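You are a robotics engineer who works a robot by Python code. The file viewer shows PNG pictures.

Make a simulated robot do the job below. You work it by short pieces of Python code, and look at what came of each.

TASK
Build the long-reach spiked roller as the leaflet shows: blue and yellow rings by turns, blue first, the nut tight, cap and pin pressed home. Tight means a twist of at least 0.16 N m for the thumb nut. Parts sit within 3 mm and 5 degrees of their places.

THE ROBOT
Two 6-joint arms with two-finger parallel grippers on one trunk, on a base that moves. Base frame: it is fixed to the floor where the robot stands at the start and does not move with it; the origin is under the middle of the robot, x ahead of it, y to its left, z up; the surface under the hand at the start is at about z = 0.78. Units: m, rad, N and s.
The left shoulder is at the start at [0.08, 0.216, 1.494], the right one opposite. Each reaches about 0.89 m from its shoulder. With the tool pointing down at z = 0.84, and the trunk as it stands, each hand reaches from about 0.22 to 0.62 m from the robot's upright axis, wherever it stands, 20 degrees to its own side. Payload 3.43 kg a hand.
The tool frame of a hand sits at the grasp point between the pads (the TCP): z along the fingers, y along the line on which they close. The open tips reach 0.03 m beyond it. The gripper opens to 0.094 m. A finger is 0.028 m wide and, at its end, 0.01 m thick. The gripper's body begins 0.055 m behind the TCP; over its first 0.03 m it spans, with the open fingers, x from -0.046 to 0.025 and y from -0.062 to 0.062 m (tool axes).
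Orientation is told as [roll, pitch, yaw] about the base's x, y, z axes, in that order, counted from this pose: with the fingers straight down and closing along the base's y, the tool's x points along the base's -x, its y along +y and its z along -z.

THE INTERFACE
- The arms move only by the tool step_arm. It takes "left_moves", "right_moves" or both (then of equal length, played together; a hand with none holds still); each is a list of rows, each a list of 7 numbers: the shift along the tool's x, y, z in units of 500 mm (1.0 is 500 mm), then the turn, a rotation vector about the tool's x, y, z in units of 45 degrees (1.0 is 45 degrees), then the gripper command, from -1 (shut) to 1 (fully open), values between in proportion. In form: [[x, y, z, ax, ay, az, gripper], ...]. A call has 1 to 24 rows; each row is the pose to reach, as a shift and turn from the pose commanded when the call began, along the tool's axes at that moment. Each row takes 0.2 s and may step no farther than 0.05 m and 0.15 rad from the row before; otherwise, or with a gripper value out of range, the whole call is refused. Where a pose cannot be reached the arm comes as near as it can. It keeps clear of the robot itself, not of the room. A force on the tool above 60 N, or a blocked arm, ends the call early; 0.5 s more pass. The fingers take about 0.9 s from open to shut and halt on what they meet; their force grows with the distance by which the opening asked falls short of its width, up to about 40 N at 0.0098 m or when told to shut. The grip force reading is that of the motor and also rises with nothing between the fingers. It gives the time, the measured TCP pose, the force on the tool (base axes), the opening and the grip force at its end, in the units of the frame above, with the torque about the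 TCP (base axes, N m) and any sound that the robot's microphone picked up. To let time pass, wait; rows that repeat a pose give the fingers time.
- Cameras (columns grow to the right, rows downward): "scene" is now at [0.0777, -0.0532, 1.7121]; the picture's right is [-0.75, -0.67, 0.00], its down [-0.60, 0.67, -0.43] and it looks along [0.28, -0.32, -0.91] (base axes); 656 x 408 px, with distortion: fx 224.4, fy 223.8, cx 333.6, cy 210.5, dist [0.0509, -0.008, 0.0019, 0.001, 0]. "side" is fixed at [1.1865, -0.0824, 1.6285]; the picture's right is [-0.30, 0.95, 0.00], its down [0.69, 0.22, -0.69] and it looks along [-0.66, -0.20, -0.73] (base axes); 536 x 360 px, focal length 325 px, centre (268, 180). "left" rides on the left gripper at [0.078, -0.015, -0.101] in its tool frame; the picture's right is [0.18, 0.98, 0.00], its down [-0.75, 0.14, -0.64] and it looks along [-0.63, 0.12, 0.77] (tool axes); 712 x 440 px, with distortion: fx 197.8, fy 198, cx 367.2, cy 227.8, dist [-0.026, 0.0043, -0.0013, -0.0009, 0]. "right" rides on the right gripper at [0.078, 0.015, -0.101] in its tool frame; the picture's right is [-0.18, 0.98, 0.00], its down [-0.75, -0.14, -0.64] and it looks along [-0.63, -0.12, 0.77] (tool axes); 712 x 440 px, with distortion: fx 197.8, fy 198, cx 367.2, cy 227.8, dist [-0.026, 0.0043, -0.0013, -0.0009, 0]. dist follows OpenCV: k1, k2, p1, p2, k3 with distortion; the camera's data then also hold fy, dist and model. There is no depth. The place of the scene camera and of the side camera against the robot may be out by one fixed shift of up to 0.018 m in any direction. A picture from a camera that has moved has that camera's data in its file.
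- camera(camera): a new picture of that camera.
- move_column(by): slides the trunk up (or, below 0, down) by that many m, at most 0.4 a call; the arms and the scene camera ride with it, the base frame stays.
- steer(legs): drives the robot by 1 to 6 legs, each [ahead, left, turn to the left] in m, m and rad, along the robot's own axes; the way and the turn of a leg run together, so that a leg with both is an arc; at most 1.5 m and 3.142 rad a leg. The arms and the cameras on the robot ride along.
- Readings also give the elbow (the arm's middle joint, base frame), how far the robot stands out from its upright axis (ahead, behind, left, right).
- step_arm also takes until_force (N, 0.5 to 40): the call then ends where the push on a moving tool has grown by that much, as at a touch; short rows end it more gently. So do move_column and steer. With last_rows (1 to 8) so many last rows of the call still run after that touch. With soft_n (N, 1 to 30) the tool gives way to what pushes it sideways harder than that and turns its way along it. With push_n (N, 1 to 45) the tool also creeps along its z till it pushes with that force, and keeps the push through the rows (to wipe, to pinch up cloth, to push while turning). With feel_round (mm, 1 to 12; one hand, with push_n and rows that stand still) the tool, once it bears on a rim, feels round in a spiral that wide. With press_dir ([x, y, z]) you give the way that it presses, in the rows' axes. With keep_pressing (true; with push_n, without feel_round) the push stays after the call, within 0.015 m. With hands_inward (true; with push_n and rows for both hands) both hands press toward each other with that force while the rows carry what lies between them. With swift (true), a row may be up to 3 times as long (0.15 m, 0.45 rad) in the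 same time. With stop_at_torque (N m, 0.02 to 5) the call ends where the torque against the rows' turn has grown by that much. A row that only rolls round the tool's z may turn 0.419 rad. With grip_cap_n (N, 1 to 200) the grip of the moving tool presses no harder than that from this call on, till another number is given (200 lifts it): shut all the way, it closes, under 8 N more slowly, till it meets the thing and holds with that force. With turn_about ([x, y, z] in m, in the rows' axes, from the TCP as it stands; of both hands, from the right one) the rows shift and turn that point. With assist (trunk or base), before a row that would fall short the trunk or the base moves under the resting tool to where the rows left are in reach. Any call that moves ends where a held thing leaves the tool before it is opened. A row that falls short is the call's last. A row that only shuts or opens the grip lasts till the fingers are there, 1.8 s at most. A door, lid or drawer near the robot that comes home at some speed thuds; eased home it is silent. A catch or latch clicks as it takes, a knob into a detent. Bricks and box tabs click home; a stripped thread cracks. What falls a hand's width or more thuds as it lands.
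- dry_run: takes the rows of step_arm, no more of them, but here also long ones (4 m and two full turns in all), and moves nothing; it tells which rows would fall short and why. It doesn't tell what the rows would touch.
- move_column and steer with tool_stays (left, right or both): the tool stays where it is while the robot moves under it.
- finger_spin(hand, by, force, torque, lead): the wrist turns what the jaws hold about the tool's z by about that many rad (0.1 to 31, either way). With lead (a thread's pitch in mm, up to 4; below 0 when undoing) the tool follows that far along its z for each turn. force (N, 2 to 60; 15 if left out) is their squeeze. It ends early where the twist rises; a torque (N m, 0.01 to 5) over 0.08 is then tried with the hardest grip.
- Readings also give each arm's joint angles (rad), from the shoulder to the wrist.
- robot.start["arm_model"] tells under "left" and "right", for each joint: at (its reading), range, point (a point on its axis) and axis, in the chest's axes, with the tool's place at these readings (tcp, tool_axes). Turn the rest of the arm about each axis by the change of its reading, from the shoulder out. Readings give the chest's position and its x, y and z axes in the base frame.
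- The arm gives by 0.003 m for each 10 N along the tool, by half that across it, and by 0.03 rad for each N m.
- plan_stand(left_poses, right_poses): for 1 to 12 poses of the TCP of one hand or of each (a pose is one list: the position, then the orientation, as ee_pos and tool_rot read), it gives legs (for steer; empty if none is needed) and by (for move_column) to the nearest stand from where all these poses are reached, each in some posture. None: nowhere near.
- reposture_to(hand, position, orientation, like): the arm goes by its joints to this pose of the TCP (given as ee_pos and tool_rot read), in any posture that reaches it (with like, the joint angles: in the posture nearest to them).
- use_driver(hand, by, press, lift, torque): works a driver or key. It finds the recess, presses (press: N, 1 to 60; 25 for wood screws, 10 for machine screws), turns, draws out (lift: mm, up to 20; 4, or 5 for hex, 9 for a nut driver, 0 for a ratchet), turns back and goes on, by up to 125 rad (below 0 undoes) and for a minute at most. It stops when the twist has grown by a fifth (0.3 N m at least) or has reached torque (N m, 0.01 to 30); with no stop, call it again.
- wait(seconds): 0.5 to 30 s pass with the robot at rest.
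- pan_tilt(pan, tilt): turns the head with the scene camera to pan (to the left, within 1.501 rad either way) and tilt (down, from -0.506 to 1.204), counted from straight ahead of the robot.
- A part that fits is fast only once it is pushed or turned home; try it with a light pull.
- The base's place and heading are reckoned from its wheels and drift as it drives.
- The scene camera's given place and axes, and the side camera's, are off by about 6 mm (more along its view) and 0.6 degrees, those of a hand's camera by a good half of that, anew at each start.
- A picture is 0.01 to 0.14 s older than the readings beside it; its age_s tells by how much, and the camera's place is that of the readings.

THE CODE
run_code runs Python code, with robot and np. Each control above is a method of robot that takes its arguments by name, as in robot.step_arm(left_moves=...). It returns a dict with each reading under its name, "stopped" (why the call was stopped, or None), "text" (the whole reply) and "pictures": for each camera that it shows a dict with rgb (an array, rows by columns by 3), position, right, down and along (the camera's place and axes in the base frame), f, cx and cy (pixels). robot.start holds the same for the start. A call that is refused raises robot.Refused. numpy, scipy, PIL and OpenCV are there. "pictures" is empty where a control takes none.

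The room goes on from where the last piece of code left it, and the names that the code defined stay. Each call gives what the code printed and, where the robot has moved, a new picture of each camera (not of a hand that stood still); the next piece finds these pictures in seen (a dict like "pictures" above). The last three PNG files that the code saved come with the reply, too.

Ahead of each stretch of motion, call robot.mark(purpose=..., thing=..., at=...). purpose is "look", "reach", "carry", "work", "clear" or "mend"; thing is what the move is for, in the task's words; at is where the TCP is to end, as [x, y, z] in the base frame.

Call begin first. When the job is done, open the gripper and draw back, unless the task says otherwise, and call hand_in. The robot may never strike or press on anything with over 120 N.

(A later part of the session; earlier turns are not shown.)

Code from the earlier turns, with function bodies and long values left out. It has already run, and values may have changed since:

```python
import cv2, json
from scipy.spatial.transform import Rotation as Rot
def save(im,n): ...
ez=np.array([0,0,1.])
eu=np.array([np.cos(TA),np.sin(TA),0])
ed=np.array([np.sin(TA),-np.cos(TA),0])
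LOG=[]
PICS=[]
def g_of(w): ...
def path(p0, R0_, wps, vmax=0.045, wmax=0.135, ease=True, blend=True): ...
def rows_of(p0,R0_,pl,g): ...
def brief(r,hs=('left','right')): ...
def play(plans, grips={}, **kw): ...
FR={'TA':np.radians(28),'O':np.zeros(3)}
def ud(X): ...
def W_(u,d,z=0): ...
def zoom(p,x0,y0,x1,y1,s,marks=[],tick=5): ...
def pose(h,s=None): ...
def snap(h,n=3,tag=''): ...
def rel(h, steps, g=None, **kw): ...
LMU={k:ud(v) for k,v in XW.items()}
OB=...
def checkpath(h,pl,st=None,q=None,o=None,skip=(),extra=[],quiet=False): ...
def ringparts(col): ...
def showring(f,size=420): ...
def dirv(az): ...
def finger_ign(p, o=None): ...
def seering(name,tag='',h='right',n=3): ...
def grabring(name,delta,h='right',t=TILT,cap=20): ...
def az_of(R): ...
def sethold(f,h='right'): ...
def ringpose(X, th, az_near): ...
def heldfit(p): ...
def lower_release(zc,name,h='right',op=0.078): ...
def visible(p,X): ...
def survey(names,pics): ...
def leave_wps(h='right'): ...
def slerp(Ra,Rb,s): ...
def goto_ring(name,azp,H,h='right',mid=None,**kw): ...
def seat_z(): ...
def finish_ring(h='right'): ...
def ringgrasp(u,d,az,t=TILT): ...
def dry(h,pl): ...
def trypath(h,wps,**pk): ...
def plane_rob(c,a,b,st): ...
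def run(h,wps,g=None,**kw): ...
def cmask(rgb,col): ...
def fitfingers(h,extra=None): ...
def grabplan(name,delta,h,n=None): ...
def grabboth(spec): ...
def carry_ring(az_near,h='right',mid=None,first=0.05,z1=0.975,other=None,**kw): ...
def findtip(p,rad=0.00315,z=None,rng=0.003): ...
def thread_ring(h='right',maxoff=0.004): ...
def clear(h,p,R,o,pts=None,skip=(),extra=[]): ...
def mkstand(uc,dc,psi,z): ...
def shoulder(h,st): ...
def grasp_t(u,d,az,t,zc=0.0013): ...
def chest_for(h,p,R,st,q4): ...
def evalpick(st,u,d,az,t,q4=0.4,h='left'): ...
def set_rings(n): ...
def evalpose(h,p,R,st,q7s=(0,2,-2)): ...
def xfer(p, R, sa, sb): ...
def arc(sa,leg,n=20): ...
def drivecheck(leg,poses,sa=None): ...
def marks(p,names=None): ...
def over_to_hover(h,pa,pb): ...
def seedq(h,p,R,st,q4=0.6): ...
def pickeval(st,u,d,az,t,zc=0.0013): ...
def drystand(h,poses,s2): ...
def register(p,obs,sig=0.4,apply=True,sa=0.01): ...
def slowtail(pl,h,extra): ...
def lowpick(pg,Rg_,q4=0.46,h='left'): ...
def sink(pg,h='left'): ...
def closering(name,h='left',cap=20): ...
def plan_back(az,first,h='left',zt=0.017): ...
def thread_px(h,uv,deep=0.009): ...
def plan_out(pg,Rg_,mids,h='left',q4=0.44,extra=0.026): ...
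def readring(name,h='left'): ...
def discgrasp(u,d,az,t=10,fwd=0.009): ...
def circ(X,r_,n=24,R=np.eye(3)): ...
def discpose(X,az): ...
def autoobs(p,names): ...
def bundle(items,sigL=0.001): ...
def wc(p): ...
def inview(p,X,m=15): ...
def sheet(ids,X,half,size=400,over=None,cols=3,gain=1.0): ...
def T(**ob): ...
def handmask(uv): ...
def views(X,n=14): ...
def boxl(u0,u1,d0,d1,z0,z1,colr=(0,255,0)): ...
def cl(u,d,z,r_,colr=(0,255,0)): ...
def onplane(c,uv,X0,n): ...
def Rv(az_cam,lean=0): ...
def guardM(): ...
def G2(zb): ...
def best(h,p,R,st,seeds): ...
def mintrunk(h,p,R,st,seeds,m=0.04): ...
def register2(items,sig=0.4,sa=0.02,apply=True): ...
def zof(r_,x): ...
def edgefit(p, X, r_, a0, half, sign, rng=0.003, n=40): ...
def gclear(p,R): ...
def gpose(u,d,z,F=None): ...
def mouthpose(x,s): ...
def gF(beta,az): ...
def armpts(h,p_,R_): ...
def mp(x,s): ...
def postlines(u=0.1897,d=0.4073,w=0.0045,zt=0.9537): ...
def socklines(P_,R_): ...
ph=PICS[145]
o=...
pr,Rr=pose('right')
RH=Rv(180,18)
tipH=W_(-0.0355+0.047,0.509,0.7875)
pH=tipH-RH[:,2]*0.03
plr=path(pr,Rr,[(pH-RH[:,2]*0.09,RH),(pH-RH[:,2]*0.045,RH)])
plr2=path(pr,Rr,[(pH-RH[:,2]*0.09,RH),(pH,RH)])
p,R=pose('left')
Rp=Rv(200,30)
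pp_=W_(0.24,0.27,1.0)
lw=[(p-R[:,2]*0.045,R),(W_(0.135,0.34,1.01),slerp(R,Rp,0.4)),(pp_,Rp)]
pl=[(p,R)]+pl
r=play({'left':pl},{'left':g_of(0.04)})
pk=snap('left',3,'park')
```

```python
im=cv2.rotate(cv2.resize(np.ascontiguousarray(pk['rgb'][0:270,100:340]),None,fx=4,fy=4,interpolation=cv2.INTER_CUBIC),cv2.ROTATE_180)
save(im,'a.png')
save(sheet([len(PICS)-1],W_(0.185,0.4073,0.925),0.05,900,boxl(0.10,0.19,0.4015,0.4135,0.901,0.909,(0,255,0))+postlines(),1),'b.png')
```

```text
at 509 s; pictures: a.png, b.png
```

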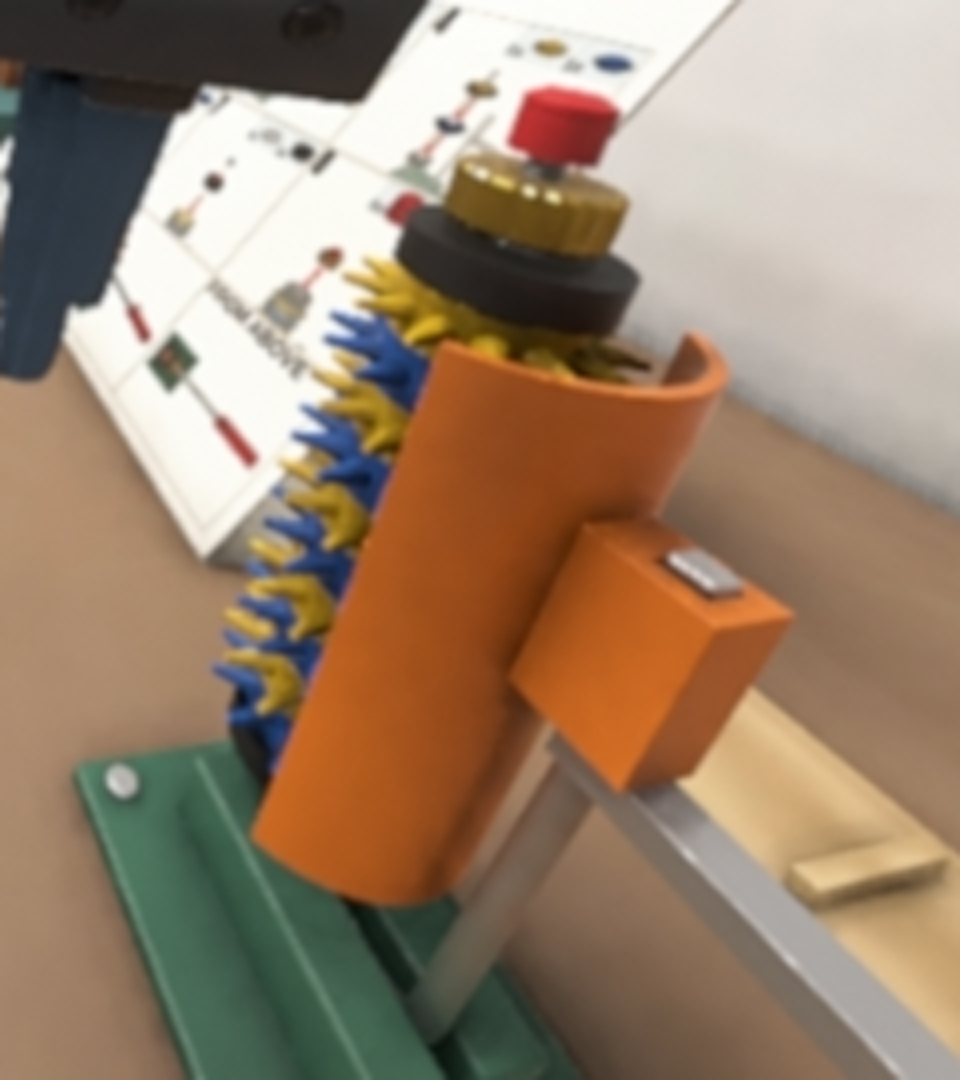

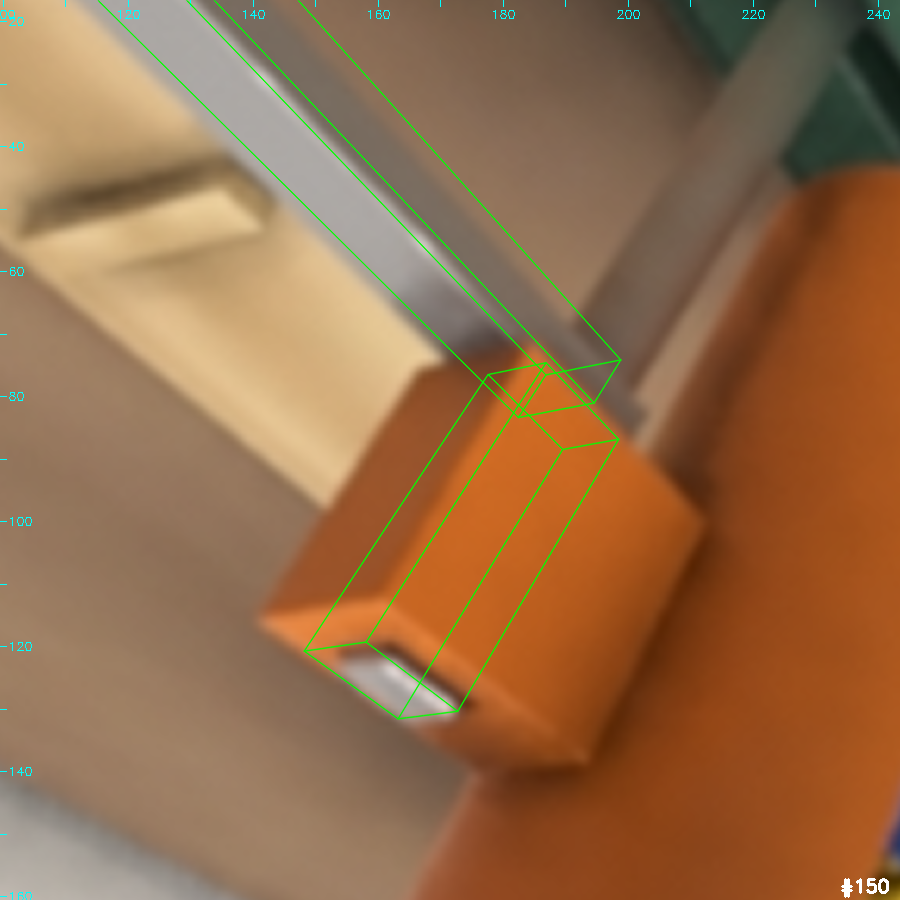

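```python
gp=[[0.2416+0.037*np.cos(a),0.4073+0.037*np.sin(a),z] for a in np.radians(np.arange(110,251,20)) for z in np.arange(0.85,0.985,0.012)]+[[u,0.4073,z] for u in (0.187,0.197) for z in np.arange(0.915,0.952,0.009)]
OB['guard']=(np.array(gp),0.008)
pr,Rr=pose('right')
pPre=pH-RH[:,2]*0.05
robot.mark(purpose='reach',thing='red handle',at=list(map(float,pH)))
plr=path(pr,Rr,[(pH-RH[:,2]*0.09,RH),(pPre,RH)],vmax=0.04)
r=play({'right':plr},{'right':g_of(0.054)})
brief(r,['right'])
ph1=snap('right',4,'handle pre'); ih1=len(PICS)-1
save(sheet([ih1],W_(0.01,0.508,0.8),0.07,900,boxl(-0.0355,0.0945,0.495,0.523,0.780,0.804,(0,255,0)),1),'a.png')
save(sheet([ih1],W_(-0.03,0.4075,0.905),0.045,900,boxl(-0.057,0.1,0.4015,0.4135,0.901,0.909,(0,255,0)),1),'b.png')
```

```text
t 510.1 stopped None chest z 1.5037 {}
  right ud [-0.0162  0.509   0.8622] rot [-0.003, -0.306, 0.479] F [-0.6, 0.2, 0.2] T [-0.01, 0.03, 0.0] open 0.0537 grip 0.0 q [-0.101, -0.066, 0.0, 1.496, 0.26, -1.253, -1.007]
  >> ["right joints allow a turn about the tool's z of: [4.014, -1.92]"]
at 510 s; pictures: scene, right, side, a.png, b.png
```

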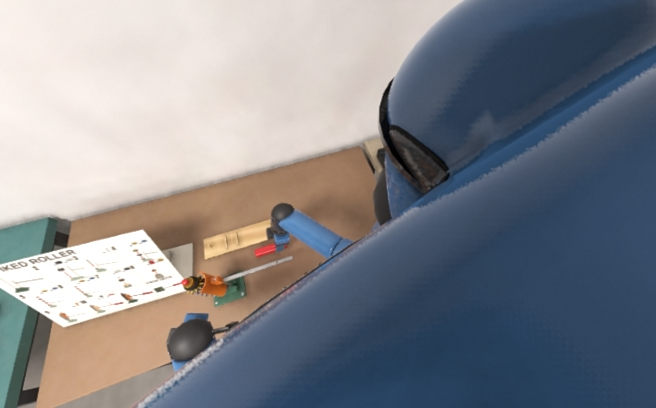

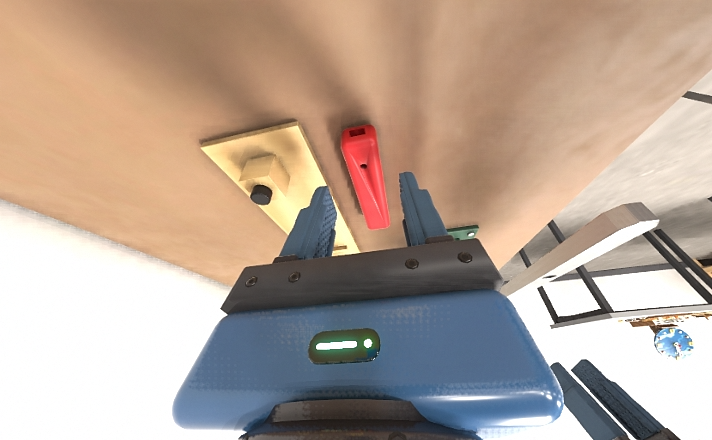

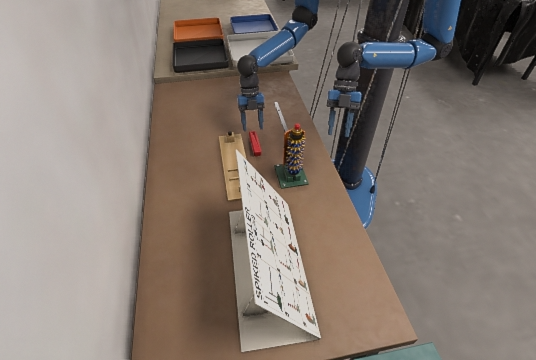

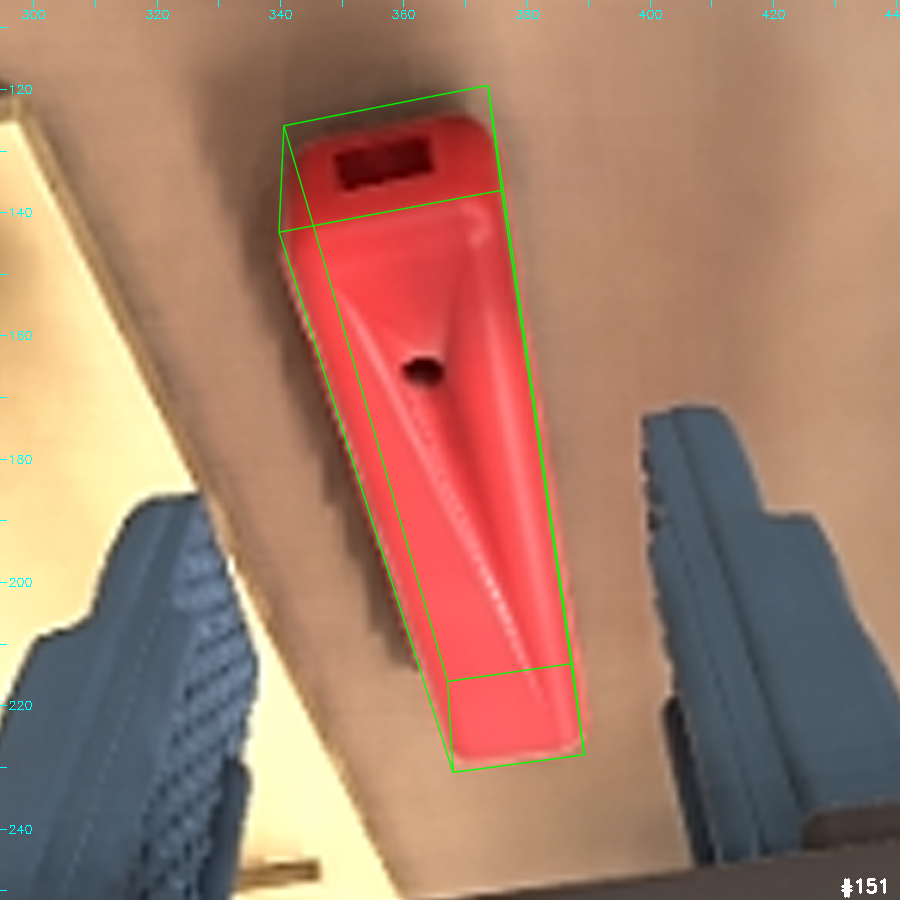

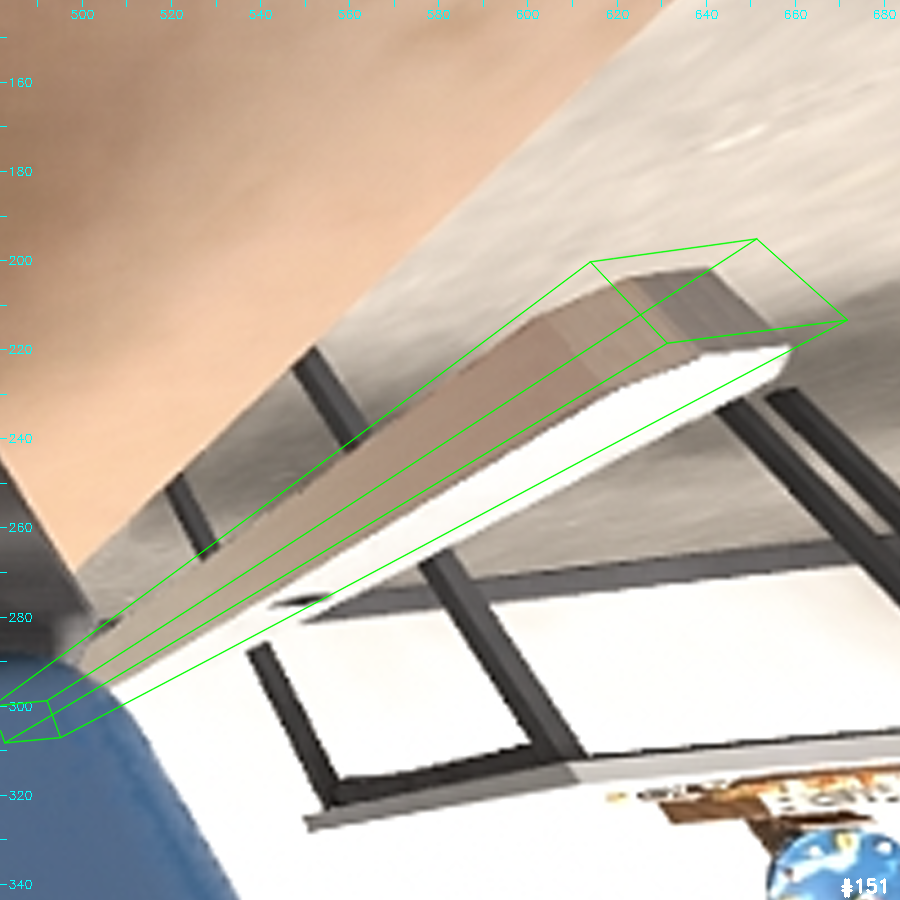

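```python
pr,Rr=pose('right')
plr=path(pr,Rr,[(pH,RH)],vmax=0.022)
gs=[g_of(0.054)]*(len(plr)-1)+[g_of(0.046)]+[-1]
plr=plr+[plr[-1]]
r=play({'right':plr},{'right':gs})
brief(r,['right'])
ph2=snap('right',4,'handle gripped'); ih2=len(PICS)-1
save(sheet([ih2],W_(-0.01,0.508,0.8),0.045,900,boxl(-0.0355,0.0945,0.495,0.523,0.780,0.804,(0,255,0)),1),'a.png')
```

```text
t 511.6 stopped None chest z 1.5038 {}
  right ud [0.0031 0.508  0.8173] rot [0.005, -0.319, 0.467] F [-0.4, 0.2, 1.3] T [0.0, -0.04, -0.02] open 0.0291 grip 39.4 q [-0.141, 0.009, 0.0, 1.262, 0.283, -1.087, -1.004]
  >> ["right joints allow a turn about the tool's z of: [4.014, -1.92]"]
at 512 s; pictures: scene, right, side, a.png
```

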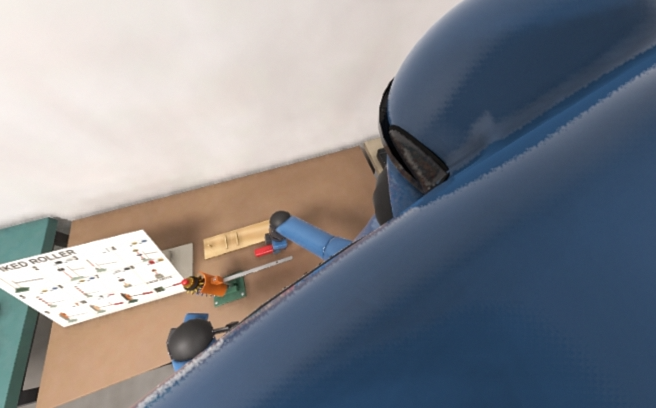

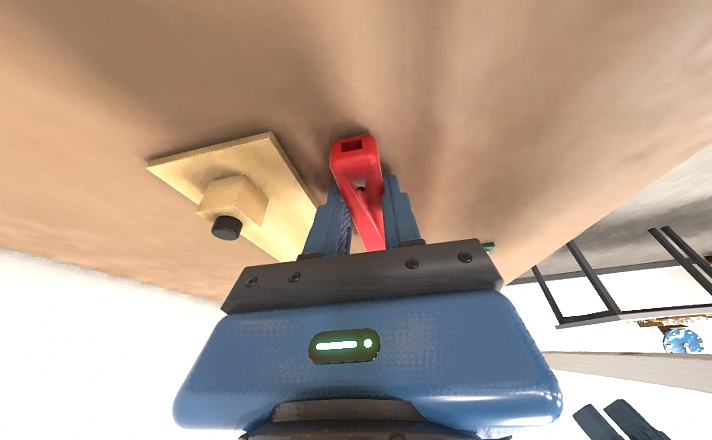

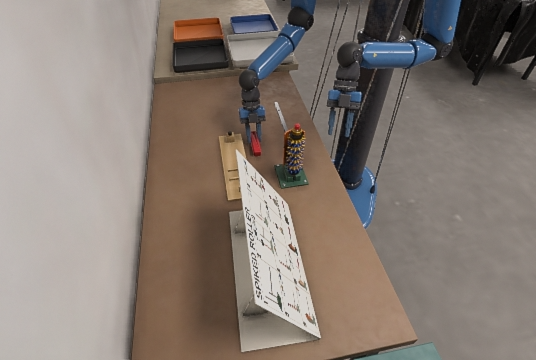

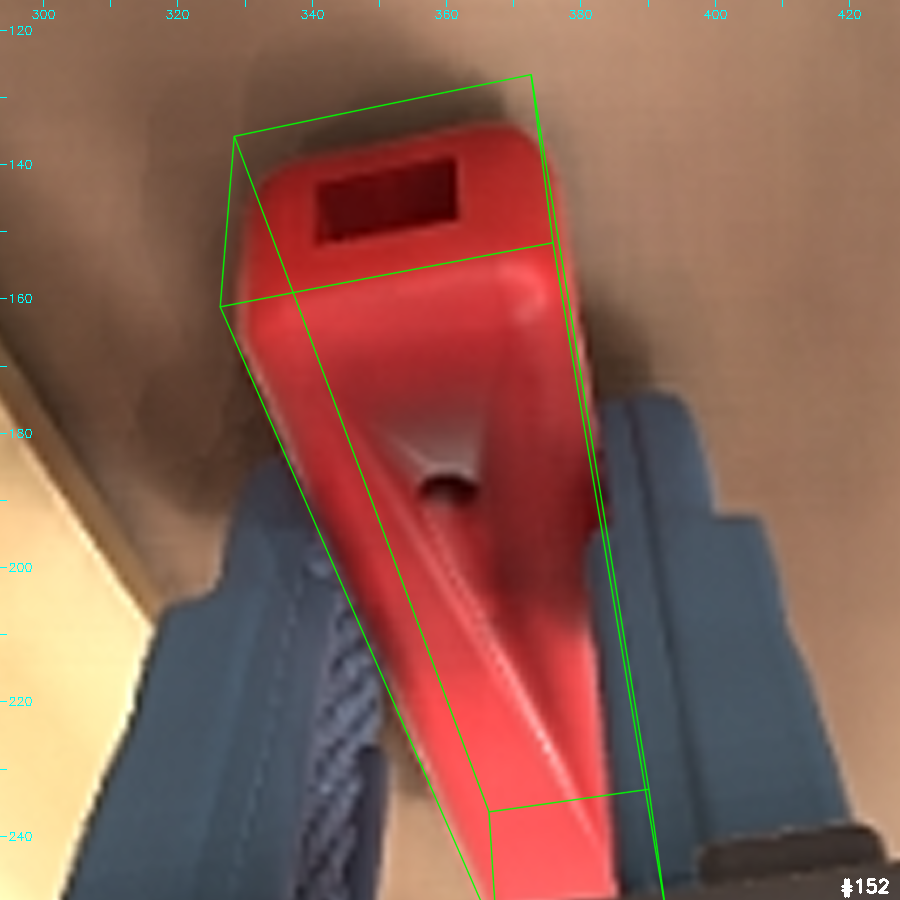

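```python
print('mouth',T(p152=(351.1,145.6),p151=(356.85,132.15),p145=(422.7,124.6)))
print('mouth',T(p152=(351.1,145.6),p151=(356.85,132.15)))
print('hole',T(p152=(360.3,188.7),p151=(363.2,165.8),p145=(423.6,147.0)))
print('hole',T(p152=(360.3,188.7),p151=(363.2,165.8)))
save(sheet([151,152],W_(-0.045,0.4075,0.905),0.02,700,boxl(-0.057,0.1,0.4015,0.4135,0.901,0.909,(0,255,0)),2),'a.png')
save(zoom(ph2,332,130,372,160,22),'b.png')
```

```text
mouth (array([-0.0347,  0.5092,  0.7928]), np.float64(0.6))
mouth (array([-0.0356,  0.509 ,  0.7942]), np.float64(0.7))
hole (array([-0.011 ,  0.5091,  0.805 ]), np.float64(0.5))
hole (array([-0.013 ,  0.5088,  0.8072]), np.float64(0.5))
at 512 s; pictures: a.png, b.png
```

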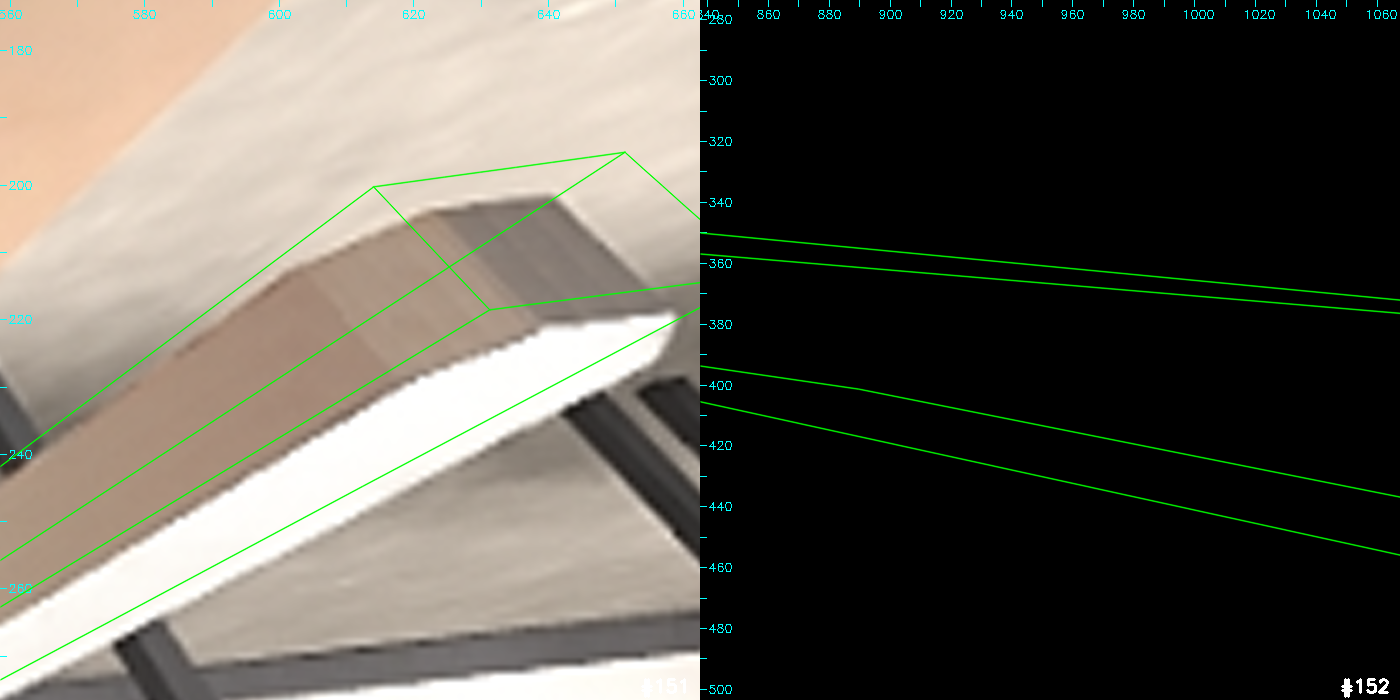

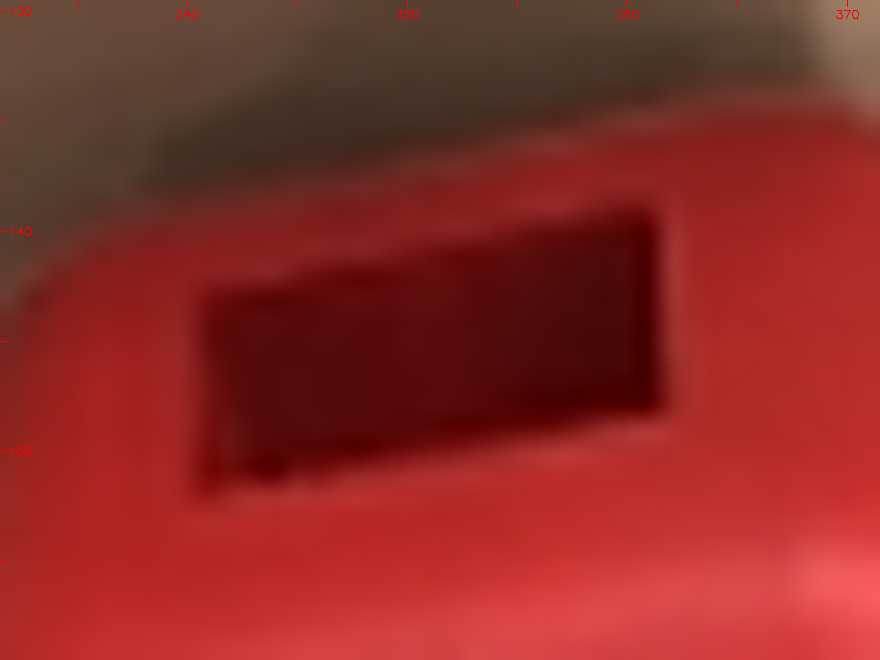

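```python
c=wc(ph2); pg_,Rg_=pose('right')
X0=W_(-0.035,0.509,0.793)
cs=[ud(onplane(c,uv,X0,eu)) for uv in [(340.6,142.8),(361.4,138.7),(361.7,148.2),(340.4,152.2)]]
print(np.round(cs,4)); Mw=W_(*np.mean(cs,0)); cM=Rg_.T@(Mw-pg_); print('cM',cM)
Hw=onplane(c,(360.3,188.7),W_(0,0,0.805),ez); cHo=Rg_.T@(Hw-pg_); print('hole',ud(Hw),cHo)
aH=Rg_.T@(-eu); upH=Rg_.T@ez; print(aH,upH)
aH[1]=0; aH/=np.linalg.norm(aH); yH=np.array([0,1.,0]); upH=np.cross(aH,yH); upH*=np.sign(-upH[2]); print(aH,upH,'lean',np.degrees(np.arctan2(-aH[2],aH[0])))
c1=wc(ph1)
for uv,d_ in [((623,203.5),0.4105),((641,201.3),0.4045),((639.5,221.2),0.4105),((659,219.3),0.4045),((601,213),0.4135),((619,229),0.4135)]:
    print(uv,ud(onplane(c1,uv,W_(0,d_,0),ed)).round(4))
print('bar hole',ud(onplane(c1,(549.5,276.3),W_(0,0.4073,0),ed)).round(4))
Fh=np.c_[aH,np.cross(upH,aH),upH]
def hpose(u,d,z):
    R=np.c_[eu,np.cross(ez,eu),ez]@Fh.T; return W_(u,d,z)-R@cM,R
HPt=np.array([cM+Fh@[-a,b,c_] for a in np.linspace(0,0.13,14) for b in (-0.015,0.015) for c_ in (-0.013,0.013)])
OB.pop('handle',None)
def hclear(pl):
    out={}
    for p,R in pl:
        X=p+HPt@R.T
        for k,(U,rad) in OB.items():
            Y=FR['O']+U[:,:1]*eu+U[:,1:2]*ed+U[:,2:]*ez; out[k]=min(out.get(k,9),float(np.sqrt(((X[:,None]-Y[None])**2).sum(-1)).min()-rad))
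    return {k:round(v,3) for k,v in out.items() if v<0.06}
pI,RI=hpose(-0.069,0.4075,0.906); print(ud(pI))
Rz=lambda a:Rot.from_rotvec(ez*a).as_matrix()
print(np.cross(eu,ed))
```

```text
[[-0.035   0.5151  0.789 ]
 [-0.035   0.5024  0.7891]
 [-0.035   0.5027  0.798 ]
 [-0.035   0.5151  0.7978]]
cM [ 0.0447 -0.      0.0108]
hole [-0.0106  0.5089  0.805 ] [0.0179 0.0001 0.0075]
[ 0.9498 -0.0068 -0.3129] [-0.3129  0.0044 -0.9498]
[ 0.9498  0.     -0.3129] [-0.3129  0.     -0.9498] lean 18.235398163201808
(623, 203.5) [-0.0559  0.4105  0.9022]
(641, 201.3) [-0.0557  0.4045  0.9022]
(639.5, 221.2) [-0.0558  0.4105  0.9098]
(659, 219.3) [-0.0556  0.4045  0.9099]
(601, 213) [-0.0505  0.4135  0.9019]
(619, 229) [-0.0517  0.4135  0.9098]
bar hole [0.0009 0.4073 0.9101]
[-0.108   0.4075  0.9302]
[ 0.  0. -1.]
at 512 s; pictures: none, as the robot has not moved
```

```python
pr,Rr=pose('right')
wps=[(pr+ez*0.045+eu*-0.003,Rv(186,18.2)),(W_(-0.02,0.505,0.925),Rv(212,18.2)),(W_(-0.075,0.49,0.945),Rv(270,18.2)),(W_(-0.115,0.44,0.94),Rv(325,18.2)),(pI,RI)]
plc=path(pr,Rr,wps,vmax=0.04,wmax=0.146)
print(len(plc)); o=checkpath('right',plc); print(hclear(plc)); print(dry('right',plc))
for (p,R),(q,e,pts) in list(zip(plc,o))[::2]: print(ud(p),'mouth',ud(p+R@cM),'q',q.round(2),'wrist',ud(pts[5]))
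pEnd,REnd=hpose(0.024,0.4075,0.906)
o2=checkpath('right',path(pI,RI,[(pEnd,REnd)],vmax=0.01),q=o[-1][0]); print(ud(pEnd),[ud(x) for x in o2[-1][2][3:]])
print(robot.dry_run(right_moves=rows_of(pr,Rr,plc[2::3]+[(pI,RI),(pEnd,REnd)],-1))['text'])
```

```text
24
right rows 24 err 0.0000 dq 0.17 margin [1.45 0.86 0.62 2.54 0.12 0.52] end q [-0.42 -0.23  0.    1.86 -0.19 -1.89  2.48] 
   near: {'bar': (0.029, 'body'), 'pin': (0.05, 'finger')}
{'bar': 0.019}
every row is in reach
[0.0031 0.5092 0.8389] mouth [-0.036   0.5073  0.8147] q [-0.14 -0.02  0.    1.37  0.26 -1.15 -0.94] wrist [-0.061   0.5067  1.0337]
[-0.0065  0.508   0.8978] mouth [-0.0438  0.4965  0.8736] q [-0.16 -0.11  0.    1.65  0.18 -1.28 -0.62] wrist [-0.0676  0.4891  1.0925]
[-0.0212  0.5047  0.9259] mouth [-0.0538  0.4833  0.9017] q [-0.18 -0.17  0.    1.8   0.09 -1.32 -0.29] wrist [-0.0747  0.4695  1.1206]
[-0.0361  0.5017  0.9351] mouth [-0.0615  0.472   0.9109] q [-0.21 -0.21  0.    1.86 -0.01 -1.33  0.03] wrist [-0.0776  0.453   1.1298]
[-0.0518  0.4983  0.9413] mouth [-0.068   0.4627  0.9172] q [-0.24 -0.24  0.    1.91 -0.11 -1.37  0.35] wrist [-0.0782  0.44    1.1361]
[-0.0675  0.4934  0.9446] mouth [-0.0731  0.4547  0.9204] q [-0.27 -0.26  0.    1.93 -0.19 -1.42  0.66] wrist [-0.0766  0.43    1.1393]
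[-0.0825  0.4852  0.9449] mouth [-0.0771  0.4465  0.9207] q [-0.31 -0.27  0.    1.94 -0.26 -1.49  0.97] wrist [-0.0736  0.4218  1.1396]
[-0.0979  0.4705  0.9438] mouth [-0.082   0.4348  0.9196] q [-0.34 -0.28  0.    1.95 -0.3  -1.57  1.27] wrist [-0.0717  0.4121  1.1386]
[-0.1102  0.4534  0.942 ] mouth [-0.0849  0.4235  0.9178] q [-0.37 -0.29  0.    1.95 -0.32 -1.66  1.57] wrist [-0.0688  0.4045  1.1368]
[-0.1151  0.4389  0.9398] mouth [-0.0825  0.4173  0.9156] q [-0.39 -0.27  0.    1.93 -0.3  -1.75  1.86] wrist [-0.0617  0.4035  1.1345]
[-0.1139  0.4246  0.936 ] mouth [-0.0766  0.4129  0.9118] q [-0.4  -0.25  0.    1.9  -0.26 -1.83  2.15] wrist [-0.0527  0.4055  1.1307]
[-0.1094  0.4103  0.9312] mouth [-0.0704  0.4083  0.907 ] q [-0.42 -0.23  0.    1.86 -0.21 -1.88  2.42] wrist [-0.0453  0.4071  1.1259]
right rows 11 err 0.0000 dq 0.02 margin [1.3  0.94 0.72 2.67 0.09 0.36] end q [-0.57 -0.01  0.    1.64 -0.15 -1.92  2.64] 
   near: {'bar': (0.007, 'tip')}
[-0.015   0.4075  0.9302] [array([-0.2353,  0.2623,  1.1413]), array([-0.1429,  0.3096,  1.111 ]), array([0.0491, 0.4075, 1.1249]), array([0.0272, 0.4075, 1.0584])]
every row is in reach
at 512 s; pictures: scene, side
```

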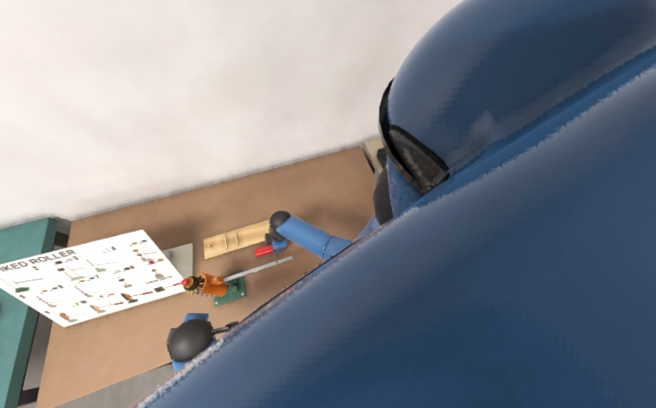

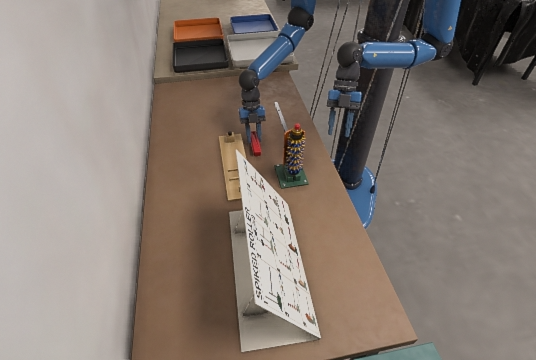

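```python
wps=[(pr+ez*0.045+eu*-0.003,Rv(186,18.2)),(W_(-0.022,0.505,0.925),Rv(212,18.2)),(W_(-0.080,0.49,0.945),Rv(270,18.2)),(W_(-0.121,0.44,0.94),Rv(325,18.2)),(pI,RI)]
plc=path(pr,Rr,wps,vmax=0.04,wmax=0.146); print(len(plc),hclear(plc))
robot.mark(purpose='carry',thing='red handle',at=list(map(float,hpose(0.022,0.4075,0.906)[0])))
r=play({'right':plc})
brief(r,['right'])
ph3=snap('right',4,'handle pre-insert'); ih3=len(PICS)-1
p,R=pose('right'); print('mouth',ud(p+R@cM),Rot.from_matrix(RI@R.T).as_rotvec())
def mouthlines(p,R):
    F=R@Fh; M=p+R@cM
    return [([M+F@[0,a,b] for a,b in ((-.0063,-.0044),(.0063,-.0044),(.0063,.0044),(-.0063,.0044),(-.0063,-.0044))],(0,255,255))]
def barlines(u0=-0.056,d=0.4075,z=0.906,uh=-0.001):
    o=[(0.1,-.006),(u0+.005,-.006),(u0,-.003),(u0,.003),(u0+.005,.006),(0.1,.006)]
    return [([W_(a,d+b,z+0.004) for a,b in o],(0,255,0)),([W_(uh+0.0026*np.cos(t),d+0.0026*np.sin(t),z+0.004) for t in np.linspace(0,2*np.pi,20)],(0,255,0))]
save(sheet([ih3],W_(-0.04,0.4075,0.906),0.055,1000,mouthlines(p,R)+barlines(),1),'a.png')
```

```text
24 {'bar': 0.019}
t 516.9 stopped None chest z 1.5037 {}
  right ud [-0.1078  0.4074  0.9273] rot [0.001, -0.317, -2.663] F [0.6, 0.5, -0.5] T [0.03, -0.04, -0.02] open 0.0291 grip 40.5 q [-0.426, -0.225, 0.0, 1.855, -0.195, -1.885, 2.484]
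  >> ["right joints allow a turn about the tool's z of: [0.524, -5.411]"]
mouth [-0.0685  0.4067  0.9044] [ 0.0008  0.0018 -0.0032]
at 517 s; pictures: scene, right, side, a.png
```

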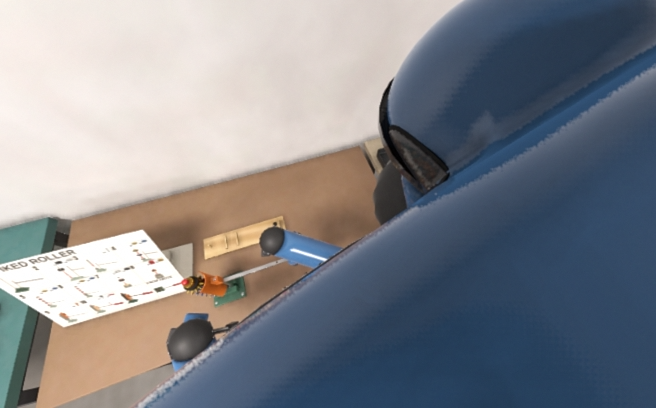

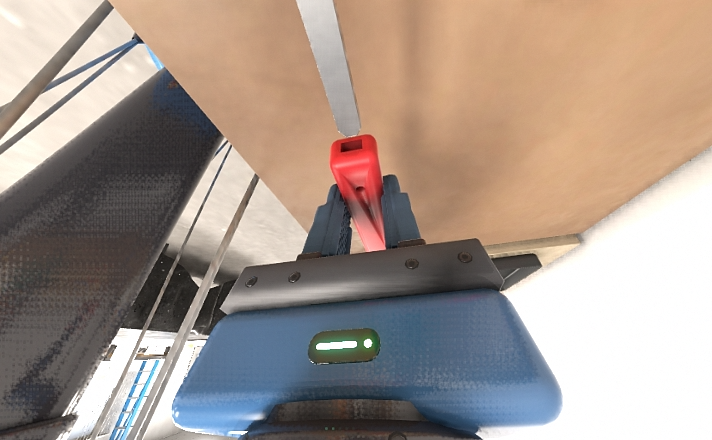

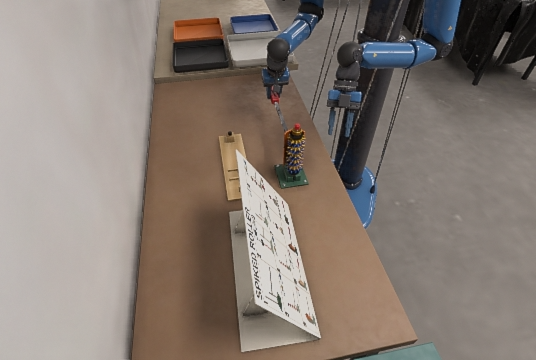

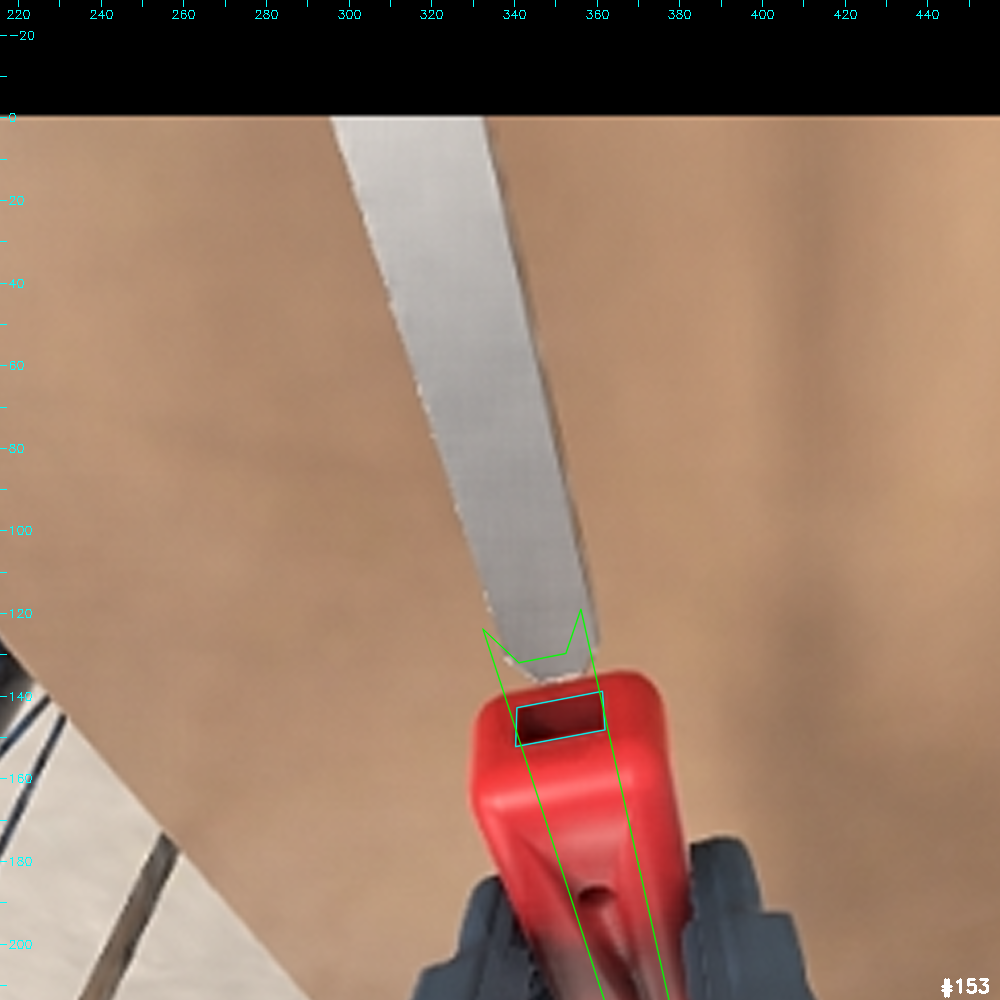

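```python
c3=wc(ph3); print('cam',ud(c3['position']))
save(zoom(ph3,325,110,375,160,18),'a.png')
im=ph3['rgb'].astype(float)
sat=(im[...,0]-im[...,2])
for v in (5,20,40,60,80,100,115):
    row=sat[v]; 
    xs=np.where(row[280:380]<35)[0]+280
    a,b=xs.min(),xs.max()
    def cross(i,j):
        lo=row[i+3*np.sign(i-j)]; hi=row[j+2*np.sign(j-i)]
        return None
    # subpixel by area
    bgL=row[a-6:a-3].mean(); fg=row[a+4:b-4].mean(); bgR=row[b+4:b+7].mean()
    L=a+3.5-((bgL-row[a-3:a+4])/(bgL-fg)).sum(); Rr_=b-3.5+((bgR-row[b-3:b+4])/(bgR-fg)).sum()
    l=ud(onplane(c3,(L,v),W_(0,0,0.910),ez)); r1=ud(onplane(c3,(Rr_,v),W_(0,0,0.910),ez)); r2=ud(onplane(c3,(Rr_,v),W_(0,0,0.902),ez))
    print(v,round(L,1),round(Rr_,1),l.round(4),r1.round(4),r2.round(4),'w',round(r2[1]-l[1],4),'mid',round((r2[1]+l[1])/2,4))
```

```text
cam [0.0008 0.4225 1.0064]
5 297.2 334.3 [-0.0103  0.4027  0.91  ] [-0.0125  0.4147  0.91  ] [-0.0136  0.414   0.902 ] w 0.0113 mid 0.4084
20 302.0 337.8 [-0.0139  0.4027  0.91  ] [-0.0161  0.4148  0.91  ] [-0.0175  0.4141  0.902 ] w 0.0114 mid 0.4084
40 308.5 342.1 [-0.0192  0.4028  0.91  ] [-0.0215  0.4148  0.91  ] [-0.0233  0.4141  0.902 ] w 0.0113 mid 0.4085
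60 315.0 346.6 [-0.0252  0.4028  0.91  ] [-0.0275  0.4149  0.91  ] [-0.0299  0.4142  0.902 ] w 0.0114 mid 0.4085
80 321.3 350.7 [-0.0321  0.4028  0.91  ] [-0.0345  0.4149  0.91  ] [-0.0374  0.4142  0.902 ] w 0.0114 mid 0.4085
100 327.8 354.8 [-0.0401  0.4029  0.91  ] [-0.0424  0.4148  0.91  ] [-0.046   0.4142  0.902 ] w 0.0112 mid 0.4085
115 332.6 358.5 [-0.0469  0.4029  0.91  ] [-0.0494  0.4151  0.91  ] [-0.0535  0.4144  0.902 ] w 0.0115 mid 0.4087
at 517 s; pictures: a.png
```

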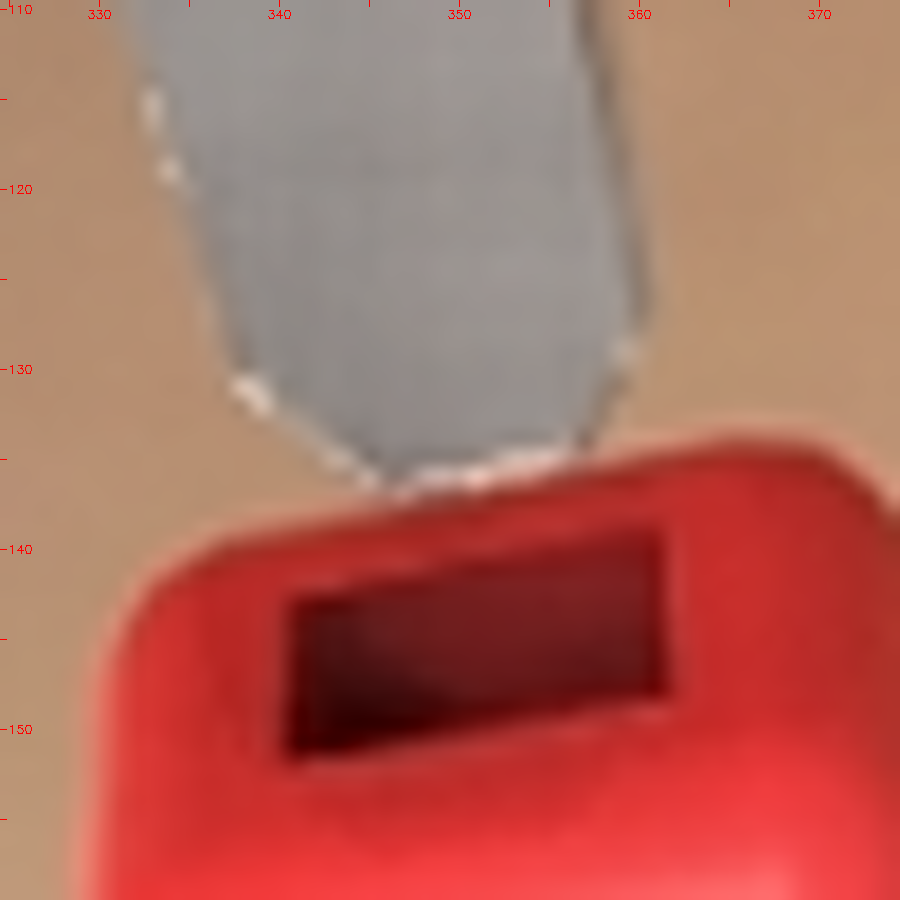

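```python
off=0.0018*ed+0.0016*ez
us=[0.001,0.003,0.005,0.007,0.009,0.011,0.013,0.015,0.018,0.022,0.026,0.030,0.034,0.038]
steps=[off+eu*a for a in us]
r=rel('right',steps,until_force=4,soft_n=2)
brief(r,['right'])
ph4=snap('right',4,'handle entering'); ih4=len(PICS)-1
p,R=pose('right'); print('mouth',ud(p+R@cM),Rot.from_matrix(RI@R.T).as_rotvec())
save(sheet([ih4],W_(-0.04,0.4075,0.906),0.045,1000,mouthlines(p,R),1),'a.png')
```

```text
t 518.8 stopped stopped in row 8 (right hand): the force on the tool changed by as much as was asked; the commanded pose now lies on the row's line, as far along as the tool got chest z 1.5037 {}
  right ud [-0.0971  0.4103  0.9301] rot [0.002, -0.32, -2.662] F [-0.9, -0.8, -0.4] T [-0.02, 0.0, 0.01] open 0.0291 grip 39.7 q [-0.44, -0.199, 0.0, 1.838, -0.192, -1.897, 2.494]
  >> ["right joints allow a turn about the tool's z of: [0.524, -5.411]", "stopped in row 8 (right hand): the force on the tool changed by as much as was asked; the commanded pose now lies on the row's line, as far along as the tool got"]
mouth [-0.0579  0.4095  0.9066] [ 0.0026  0.0006 -0.0044]
at 519 s; pictures: scene, right, side, a.png
```

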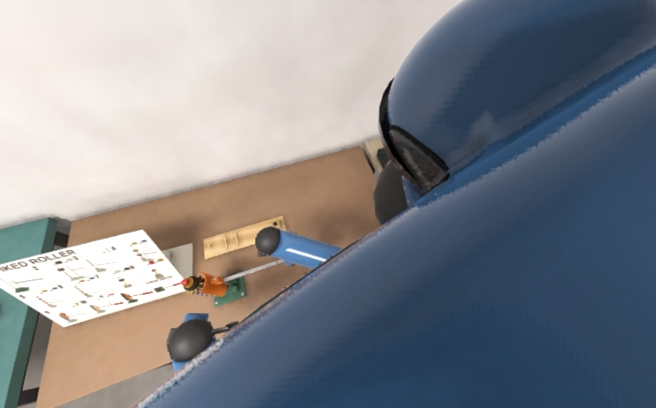

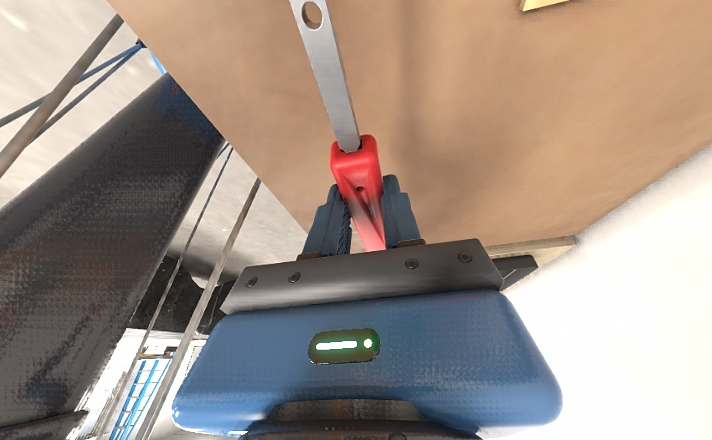

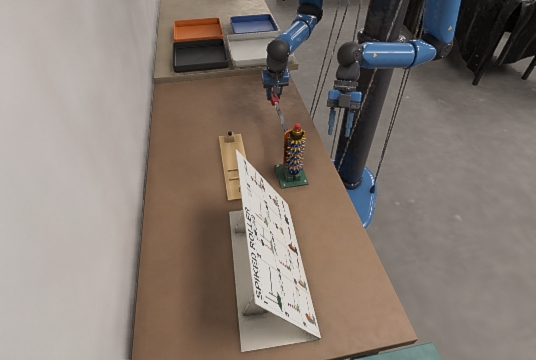

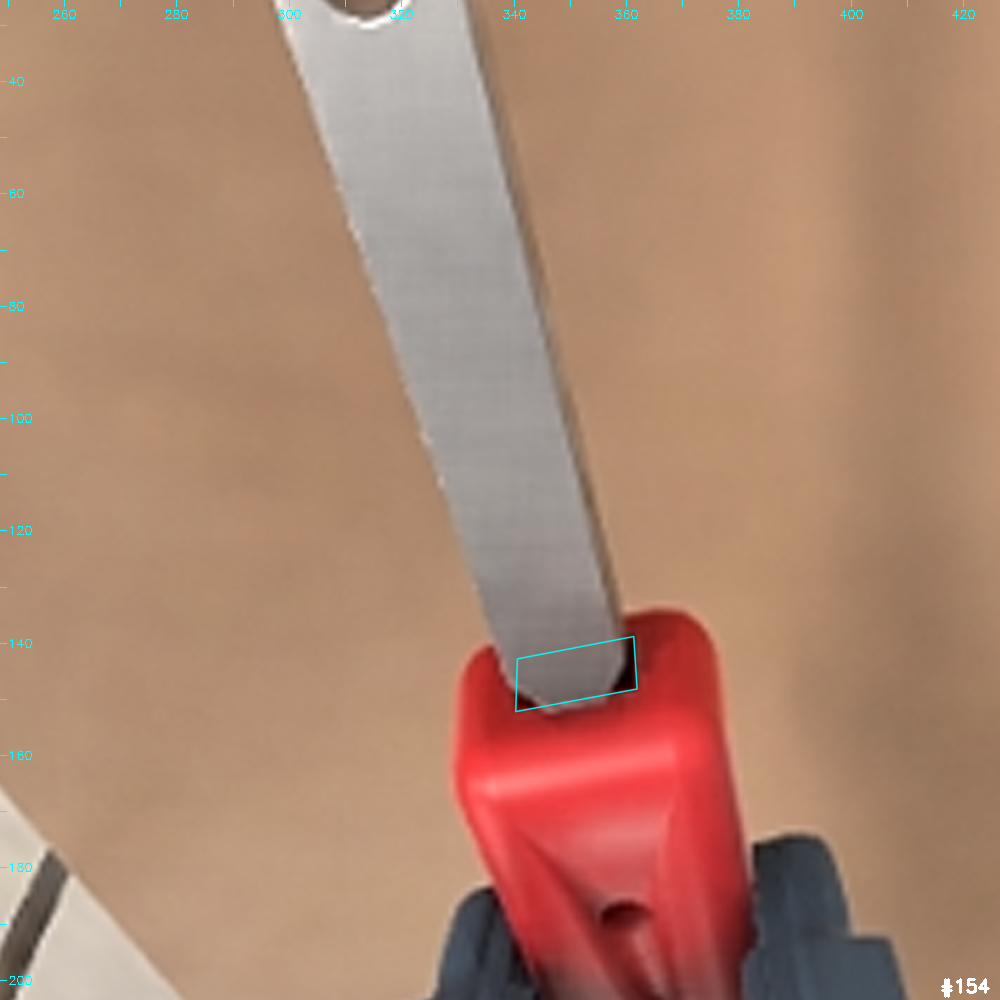

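```python
save(zoom(ph4,328,128,372,162,22),'a.png')
save(zoom(ph4,290,0,340,40,18),'b.png')
c4=wc(ph4)
print(LOG[-1][1].get('right_mean force'))
Mw=p+R@cM
for uv in [(346,152.6),(356,151)]:
    print(uv,ud(onplane(c4,uv,Mw,eu)).round(4))
print('mouth',ud(Mw).round(4))
for z in (0.910,0.912): print('hole',z,ud(onplane(c4,(312,15.5),W_(0,0,z),ez)).round(4),'tip',ud(onplane(c4,(351,151.8),W_(0,0,z),ez)).round(4))
```

```text
None
(346, 152.6) [-0.0579  0.4065  0.9123]
(356, 151) [-0.0579  0.4123  0.9126]
mouth [-0.0579  0.4095  0.9066]
hole 0.91 [-0.0032  0.4088  0.91  ] tip [-0.0596  0.409   0.91  ]
hole 0.912 [-0.0029  0.4091  0.912 ] tip [-0.0582  0.4093  0.912 ]
at 519 s; pictures: a.png, b.png
```

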